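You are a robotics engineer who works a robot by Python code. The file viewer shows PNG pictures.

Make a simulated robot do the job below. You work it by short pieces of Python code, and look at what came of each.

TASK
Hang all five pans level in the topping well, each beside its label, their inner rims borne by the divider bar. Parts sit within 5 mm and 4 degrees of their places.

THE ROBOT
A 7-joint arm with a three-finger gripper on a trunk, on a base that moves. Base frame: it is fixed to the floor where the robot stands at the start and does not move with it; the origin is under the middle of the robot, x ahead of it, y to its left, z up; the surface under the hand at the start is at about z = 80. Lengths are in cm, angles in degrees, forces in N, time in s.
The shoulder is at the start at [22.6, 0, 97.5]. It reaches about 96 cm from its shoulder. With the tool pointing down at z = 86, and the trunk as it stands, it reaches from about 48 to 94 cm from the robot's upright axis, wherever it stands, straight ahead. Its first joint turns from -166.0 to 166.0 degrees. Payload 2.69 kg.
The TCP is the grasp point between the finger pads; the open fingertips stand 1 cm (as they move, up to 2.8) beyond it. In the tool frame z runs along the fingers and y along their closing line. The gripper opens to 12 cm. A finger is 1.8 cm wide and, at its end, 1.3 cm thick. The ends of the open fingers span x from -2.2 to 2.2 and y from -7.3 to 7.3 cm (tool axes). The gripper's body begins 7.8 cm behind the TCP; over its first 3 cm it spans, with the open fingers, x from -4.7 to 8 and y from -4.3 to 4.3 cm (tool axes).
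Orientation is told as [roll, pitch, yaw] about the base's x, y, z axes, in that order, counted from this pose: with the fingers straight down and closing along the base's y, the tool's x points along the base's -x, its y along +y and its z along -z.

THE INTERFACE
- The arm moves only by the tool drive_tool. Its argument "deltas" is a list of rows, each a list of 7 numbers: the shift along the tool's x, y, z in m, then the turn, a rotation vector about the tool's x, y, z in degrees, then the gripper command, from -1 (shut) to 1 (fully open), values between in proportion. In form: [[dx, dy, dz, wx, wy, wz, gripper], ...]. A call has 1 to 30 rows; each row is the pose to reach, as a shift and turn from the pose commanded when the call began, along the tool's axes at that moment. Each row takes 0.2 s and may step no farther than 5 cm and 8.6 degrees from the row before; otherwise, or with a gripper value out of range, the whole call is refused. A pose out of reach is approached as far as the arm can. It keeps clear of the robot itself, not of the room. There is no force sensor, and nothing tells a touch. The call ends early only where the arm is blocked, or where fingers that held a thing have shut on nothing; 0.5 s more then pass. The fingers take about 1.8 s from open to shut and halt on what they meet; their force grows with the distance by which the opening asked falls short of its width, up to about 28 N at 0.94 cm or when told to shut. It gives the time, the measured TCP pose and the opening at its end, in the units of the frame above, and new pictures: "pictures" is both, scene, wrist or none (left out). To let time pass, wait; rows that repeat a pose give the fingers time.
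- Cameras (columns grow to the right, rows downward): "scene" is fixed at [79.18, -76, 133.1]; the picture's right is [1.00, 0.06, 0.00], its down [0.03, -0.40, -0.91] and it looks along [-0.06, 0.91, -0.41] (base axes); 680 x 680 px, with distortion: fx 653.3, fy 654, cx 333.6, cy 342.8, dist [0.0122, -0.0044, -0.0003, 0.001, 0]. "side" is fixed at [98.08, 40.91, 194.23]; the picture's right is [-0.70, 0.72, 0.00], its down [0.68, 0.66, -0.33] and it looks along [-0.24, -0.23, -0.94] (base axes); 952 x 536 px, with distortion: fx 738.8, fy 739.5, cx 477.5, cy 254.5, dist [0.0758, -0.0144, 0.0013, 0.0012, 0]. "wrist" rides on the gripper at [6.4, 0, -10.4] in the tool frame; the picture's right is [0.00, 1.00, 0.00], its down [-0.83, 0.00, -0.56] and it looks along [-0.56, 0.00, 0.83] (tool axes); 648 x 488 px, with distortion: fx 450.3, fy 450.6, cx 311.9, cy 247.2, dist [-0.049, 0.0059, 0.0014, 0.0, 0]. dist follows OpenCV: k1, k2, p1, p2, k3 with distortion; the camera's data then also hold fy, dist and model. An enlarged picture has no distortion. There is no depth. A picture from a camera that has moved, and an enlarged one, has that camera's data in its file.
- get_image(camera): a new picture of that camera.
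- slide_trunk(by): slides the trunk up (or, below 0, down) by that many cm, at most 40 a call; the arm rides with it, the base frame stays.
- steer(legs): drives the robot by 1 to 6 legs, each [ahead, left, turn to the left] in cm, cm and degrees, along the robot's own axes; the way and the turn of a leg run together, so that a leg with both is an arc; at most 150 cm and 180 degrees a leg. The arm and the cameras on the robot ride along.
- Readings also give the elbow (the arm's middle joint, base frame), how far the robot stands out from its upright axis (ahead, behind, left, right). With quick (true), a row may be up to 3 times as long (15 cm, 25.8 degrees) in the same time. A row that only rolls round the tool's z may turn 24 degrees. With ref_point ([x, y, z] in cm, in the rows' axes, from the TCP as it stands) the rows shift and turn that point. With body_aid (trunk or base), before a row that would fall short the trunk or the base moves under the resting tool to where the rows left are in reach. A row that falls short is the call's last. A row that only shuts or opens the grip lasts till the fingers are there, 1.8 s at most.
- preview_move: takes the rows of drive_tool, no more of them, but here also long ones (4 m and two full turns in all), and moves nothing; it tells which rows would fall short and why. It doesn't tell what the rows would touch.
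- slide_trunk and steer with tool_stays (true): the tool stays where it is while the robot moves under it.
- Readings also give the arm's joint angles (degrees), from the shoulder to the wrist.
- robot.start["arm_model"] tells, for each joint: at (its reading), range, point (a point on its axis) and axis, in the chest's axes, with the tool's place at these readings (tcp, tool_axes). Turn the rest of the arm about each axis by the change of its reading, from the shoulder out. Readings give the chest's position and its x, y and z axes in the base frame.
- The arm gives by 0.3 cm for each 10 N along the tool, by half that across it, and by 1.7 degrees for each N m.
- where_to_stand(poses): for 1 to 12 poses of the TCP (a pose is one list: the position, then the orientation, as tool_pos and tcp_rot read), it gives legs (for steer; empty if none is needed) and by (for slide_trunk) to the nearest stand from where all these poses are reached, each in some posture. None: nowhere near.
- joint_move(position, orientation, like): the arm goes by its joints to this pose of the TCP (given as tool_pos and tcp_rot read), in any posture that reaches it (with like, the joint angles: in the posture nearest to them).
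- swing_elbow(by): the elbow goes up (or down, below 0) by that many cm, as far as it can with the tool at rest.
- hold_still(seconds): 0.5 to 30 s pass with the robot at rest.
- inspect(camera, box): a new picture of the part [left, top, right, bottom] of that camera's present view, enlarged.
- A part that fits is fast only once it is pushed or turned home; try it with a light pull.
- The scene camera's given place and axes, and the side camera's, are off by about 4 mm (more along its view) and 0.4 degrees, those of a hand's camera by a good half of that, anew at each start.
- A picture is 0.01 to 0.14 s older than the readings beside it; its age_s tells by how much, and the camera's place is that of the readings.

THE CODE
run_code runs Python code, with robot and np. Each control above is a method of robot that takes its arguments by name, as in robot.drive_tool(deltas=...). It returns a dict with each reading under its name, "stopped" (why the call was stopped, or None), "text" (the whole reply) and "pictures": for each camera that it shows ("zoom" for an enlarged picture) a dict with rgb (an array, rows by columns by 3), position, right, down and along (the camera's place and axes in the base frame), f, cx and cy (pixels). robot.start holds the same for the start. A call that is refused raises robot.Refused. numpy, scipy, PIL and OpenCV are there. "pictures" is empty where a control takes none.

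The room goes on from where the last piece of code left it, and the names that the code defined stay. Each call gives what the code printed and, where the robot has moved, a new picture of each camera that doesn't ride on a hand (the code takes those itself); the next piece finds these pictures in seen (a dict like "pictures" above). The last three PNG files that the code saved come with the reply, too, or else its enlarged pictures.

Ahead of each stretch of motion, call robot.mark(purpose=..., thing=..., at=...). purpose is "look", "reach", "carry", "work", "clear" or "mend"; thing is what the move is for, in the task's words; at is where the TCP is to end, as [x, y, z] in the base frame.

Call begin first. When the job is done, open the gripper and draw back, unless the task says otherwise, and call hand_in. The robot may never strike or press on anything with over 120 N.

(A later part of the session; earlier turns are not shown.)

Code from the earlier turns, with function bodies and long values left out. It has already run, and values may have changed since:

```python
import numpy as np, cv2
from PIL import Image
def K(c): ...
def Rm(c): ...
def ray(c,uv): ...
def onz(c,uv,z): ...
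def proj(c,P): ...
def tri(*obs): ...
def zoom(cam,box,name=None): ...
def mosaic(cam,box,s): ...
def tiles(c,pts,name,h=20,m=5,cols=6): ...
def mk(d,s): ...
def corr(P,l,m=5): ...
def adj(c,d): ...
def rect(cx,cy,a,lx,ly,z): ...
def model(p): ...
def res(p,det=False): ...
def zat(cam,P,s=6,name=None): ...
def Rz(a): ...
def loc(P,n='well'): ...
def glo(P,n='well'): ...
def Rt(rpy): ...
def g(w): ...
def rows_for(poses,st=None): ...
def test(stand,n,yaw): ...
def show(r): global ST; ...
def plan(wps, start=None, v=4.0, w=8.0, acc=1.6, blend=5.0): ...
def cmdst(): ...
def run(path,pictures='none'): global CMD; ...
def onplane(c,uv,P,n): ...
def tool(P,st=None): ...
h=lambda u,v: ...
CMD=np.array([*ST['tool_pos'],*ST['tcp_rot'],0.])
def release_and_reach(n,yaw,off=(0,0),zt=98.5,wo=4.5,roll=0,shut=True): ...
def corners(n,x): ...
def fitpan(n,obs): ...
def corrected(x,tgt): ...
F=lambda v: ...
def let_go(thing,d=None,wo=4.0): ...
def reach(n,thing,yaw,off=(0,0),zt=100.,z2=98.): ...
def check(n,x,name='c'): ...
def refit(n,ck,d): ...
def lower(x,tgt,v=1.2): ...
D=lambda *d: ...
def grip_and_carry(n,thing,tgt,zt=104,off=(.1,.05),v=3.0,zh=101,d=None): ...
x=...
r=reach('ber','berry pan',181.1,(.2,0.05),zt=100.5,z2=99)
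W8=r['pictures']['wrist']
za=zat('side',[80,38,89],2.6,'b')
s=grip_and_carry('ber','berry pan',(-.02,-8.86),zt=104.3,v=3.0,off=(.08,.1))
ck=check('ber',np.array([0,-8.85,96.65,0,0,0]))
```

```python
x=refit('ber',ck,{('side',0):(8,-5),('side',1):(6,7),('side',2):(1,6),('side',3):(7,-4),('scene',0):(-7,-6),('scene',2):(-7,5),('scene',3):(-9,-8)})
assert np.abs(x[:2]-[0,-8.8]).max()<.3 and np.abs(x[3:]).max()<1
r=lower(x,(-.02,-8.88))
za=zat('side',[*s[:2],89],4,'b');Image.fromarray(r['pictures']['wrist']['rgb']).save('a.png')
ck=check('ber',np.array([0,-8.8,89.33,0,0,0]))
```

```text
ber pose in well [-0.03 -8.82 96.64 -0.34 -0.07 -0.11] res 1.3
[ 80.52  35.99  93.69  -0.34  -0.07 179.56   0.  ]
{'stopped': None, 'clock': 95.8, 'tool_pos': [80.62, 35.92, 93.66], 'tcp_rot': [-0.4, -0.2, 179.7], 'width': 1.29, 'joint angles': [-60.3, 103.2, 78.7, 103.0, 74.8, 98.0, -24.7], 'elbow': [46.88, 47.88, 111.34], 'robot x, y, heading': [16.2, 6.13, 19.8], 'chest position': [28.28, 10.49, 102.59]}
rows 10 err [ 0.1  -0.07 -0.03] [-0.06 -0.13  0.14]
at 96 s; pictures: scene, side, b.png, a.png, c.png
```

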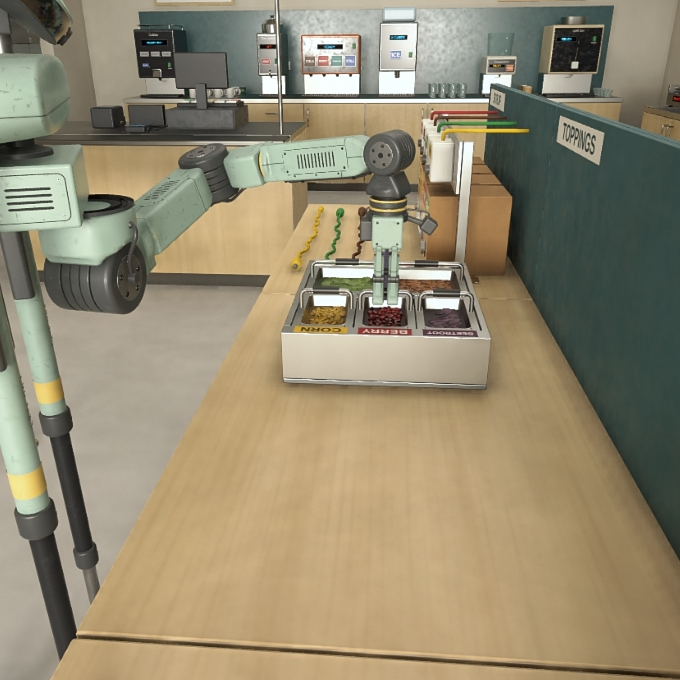

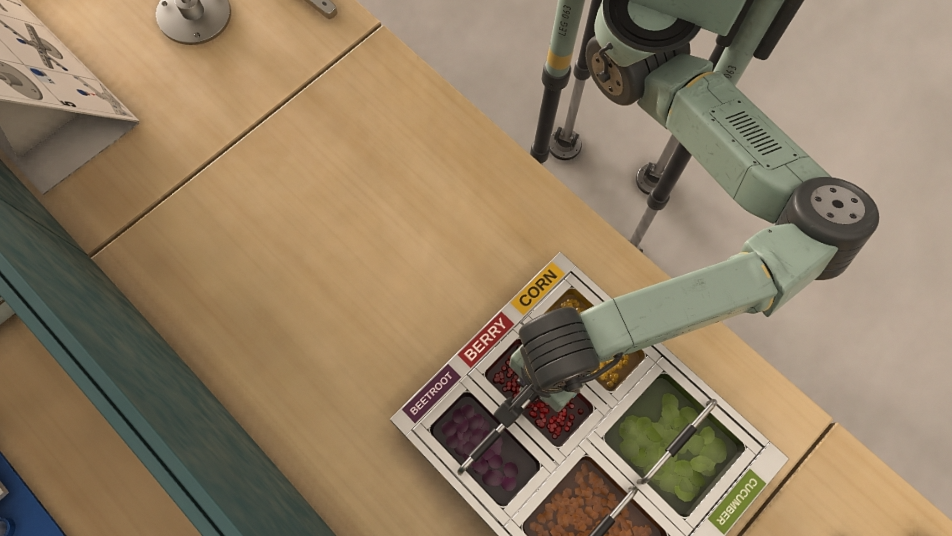

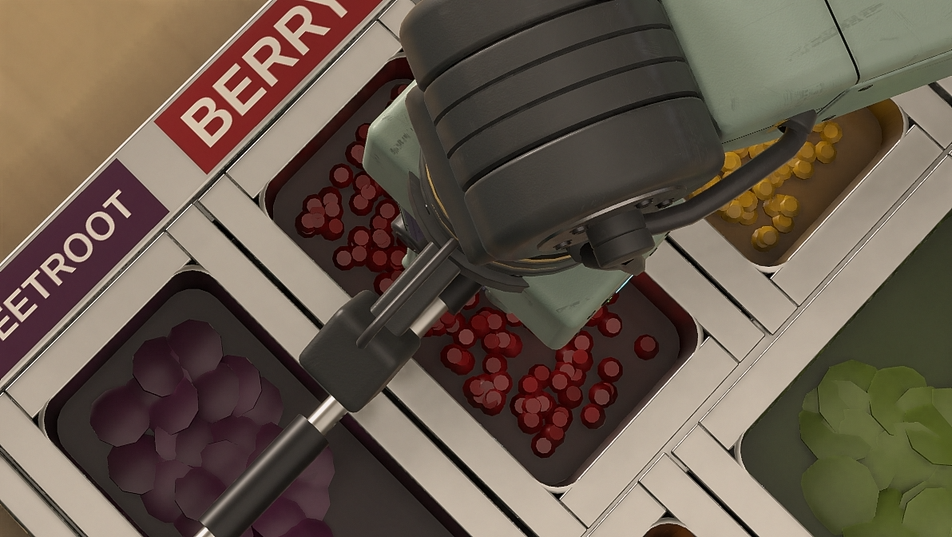

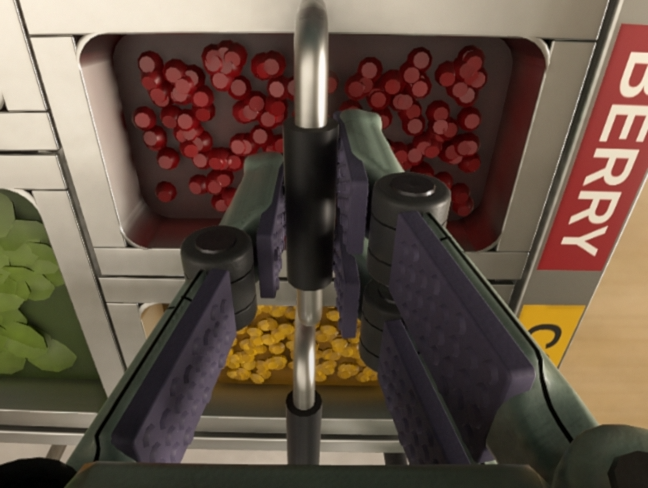

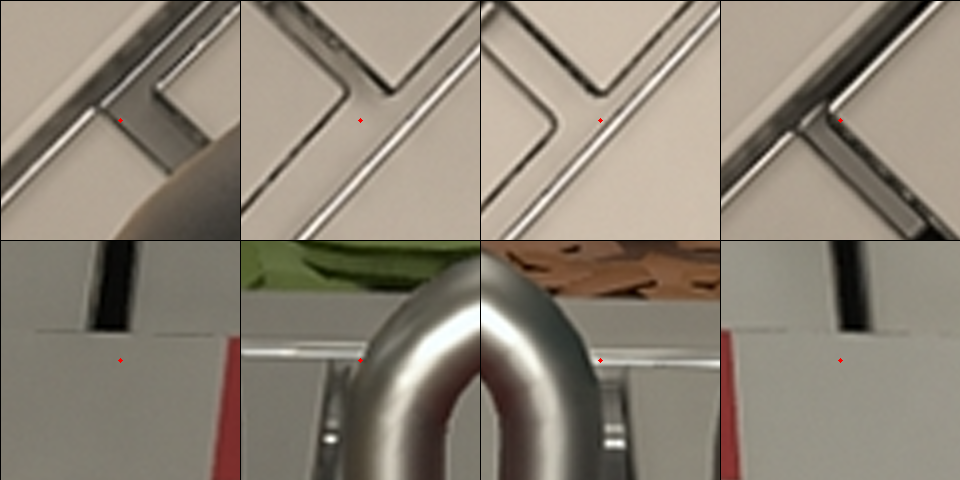

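```python
robot.mark(purpose='clear',thing='berry pan',at=[68,5,106])
q=CMD.copy();q[6]=4.0
pa=plan([[*q[:2],102,*q[3:6],5],[68,5,106,0,0,179.5,12]],start=q,blend=3,v=4,acc=1.3)
r=run(np.vstack([q,pa]))
za=zat('side',[80.5,45,89],1.9,'a');zb=zat('scene',[80.5,42,90],3.1,'b');ck=check('ber',np.array([0,-8.8,89.33,0,0,0]))
```

```text
{'stopped': None, 'clock': 99.9, 'tool_pos': [67.9, 5.01, 106.01], 'tcp_rot': [-0.2, 0.1, 179.3], 'width': 11.9, 'joint angles': [-35.5, 115.8, 56.2, 121.0, 49.9, 102.0, -77.2], 'elbow': [57.66, 37.93, 119.88], 'robot x, y, heading': [16.2, 6.13, 19.8], 'chest position': [28.18, 10.68, 102.41]}
rows 15 err [-0.1   0.01  0.01] [-0.2  0.1 -0.2]
at 100 s; pictures: scene, side, a.png, b.png, c.png
```

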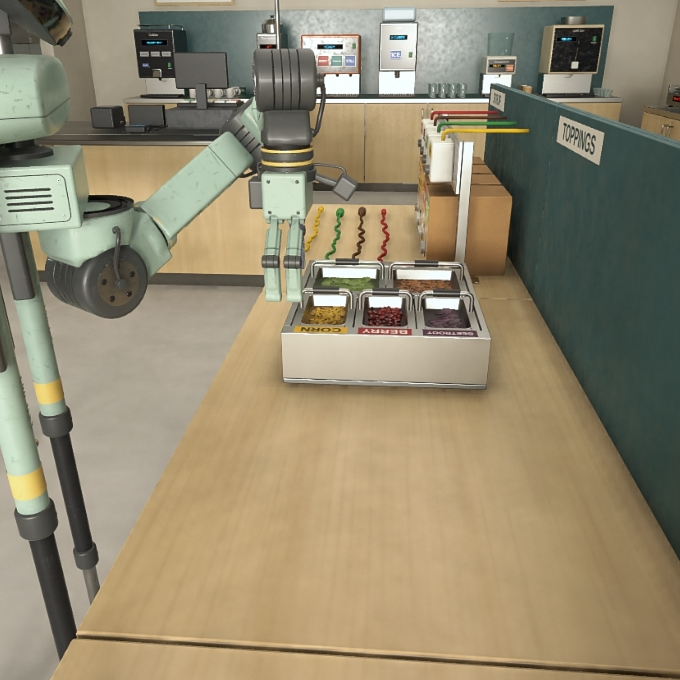

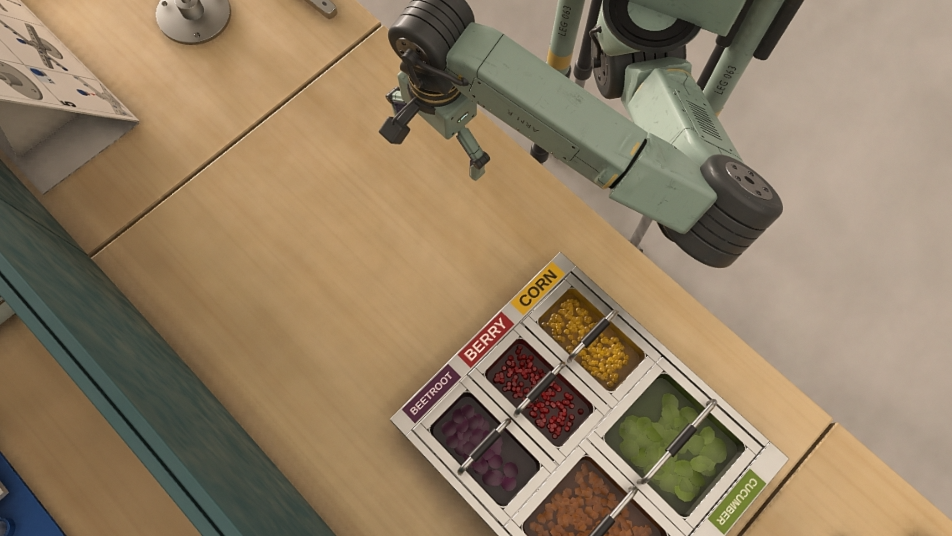

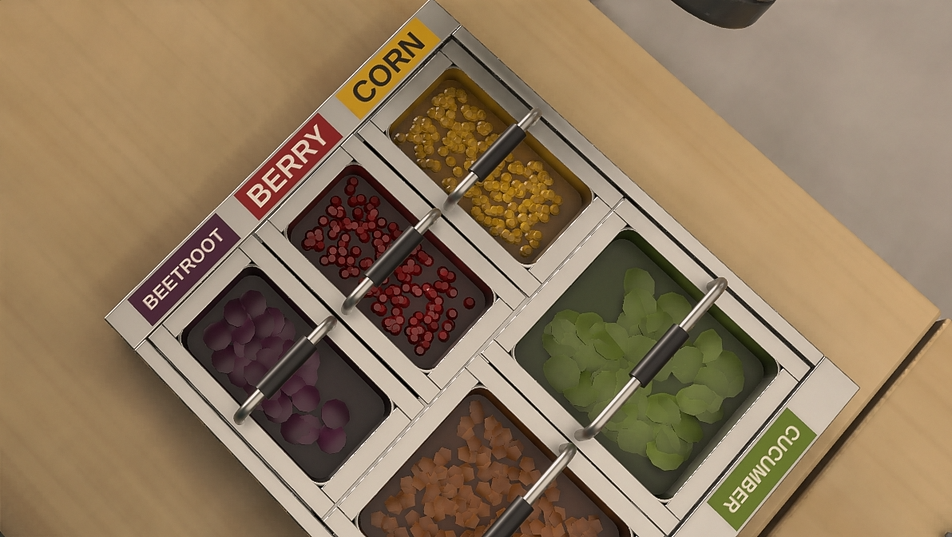

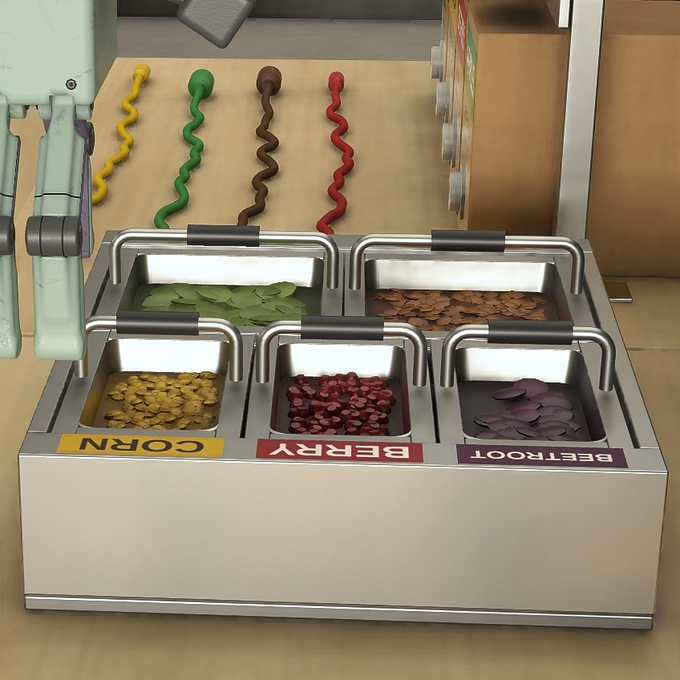

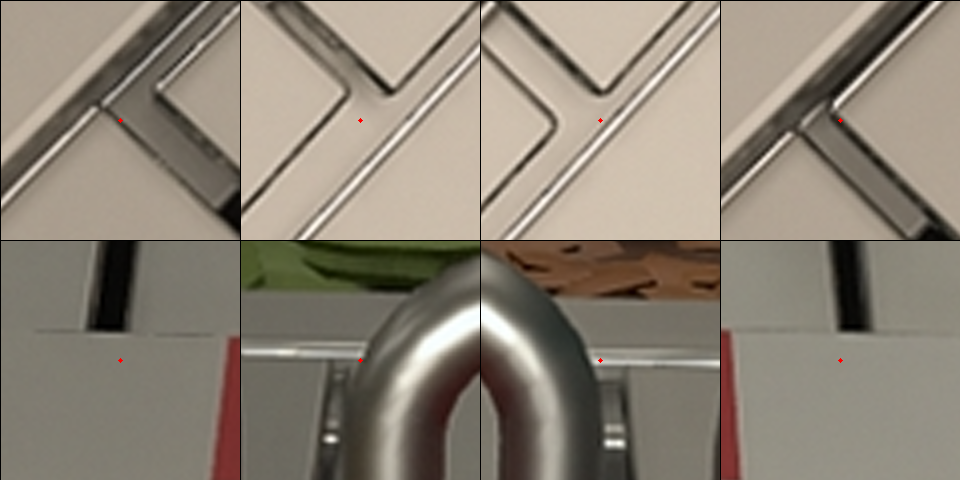

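```python
for n,a,b in [('corn',(498,152),(157.5,323.5)),('ber',(394,255),(342,328.5)),('beet',(285,366),(530.5,333)),('cuc',(660,354),(223.5,236))]:
    P,e=tri((za,a),(zb,b));print(n,loc(P),e)
P,e=tri((za,(524,505)),(zb,(431,240)));print('oni sleeve end',loc(P),e)
print('well corners',loc(onz(za,(104,318),89.61)),loc(onz(za,(860,388),89.61)))
zb2=zat('scene',[86,33,90],6,'a')
```

```text
corn [-10.9   -8.75  93.03] [0.04, 0.04]
ber [-0.08 -8.97 93.05] [0.05, 0.05]
beet [10.82 -9.05 93.05] [0.03, 0.03]
cuc [-8.15  8.84 93.05] [0.07, 0.07]
oni sleeve end [ 5.77  8.74 93.03] [0.11, 0.11]
well corners [ 17.42 -20.89  89.61] [-17.38  20.9   89.61]
at 100 s; pictures: a.png
```

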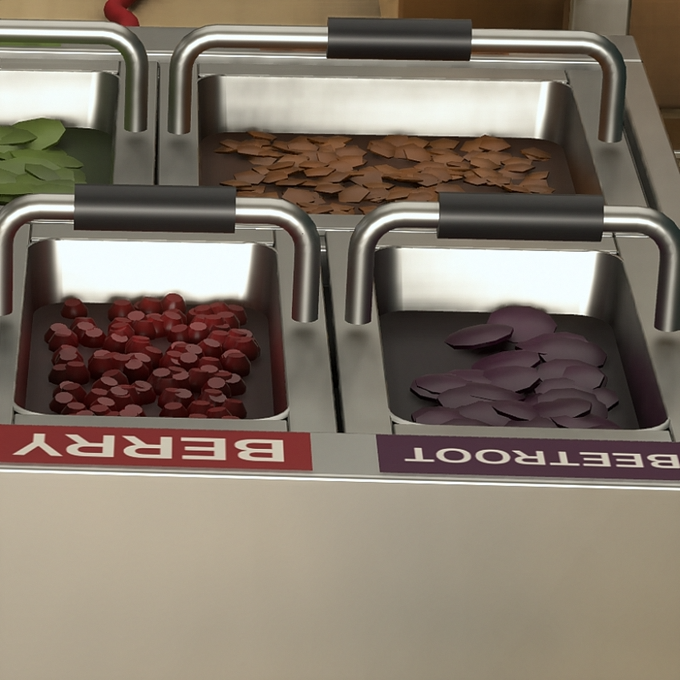

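Request:
hand_in()

```text
Handed in.
```

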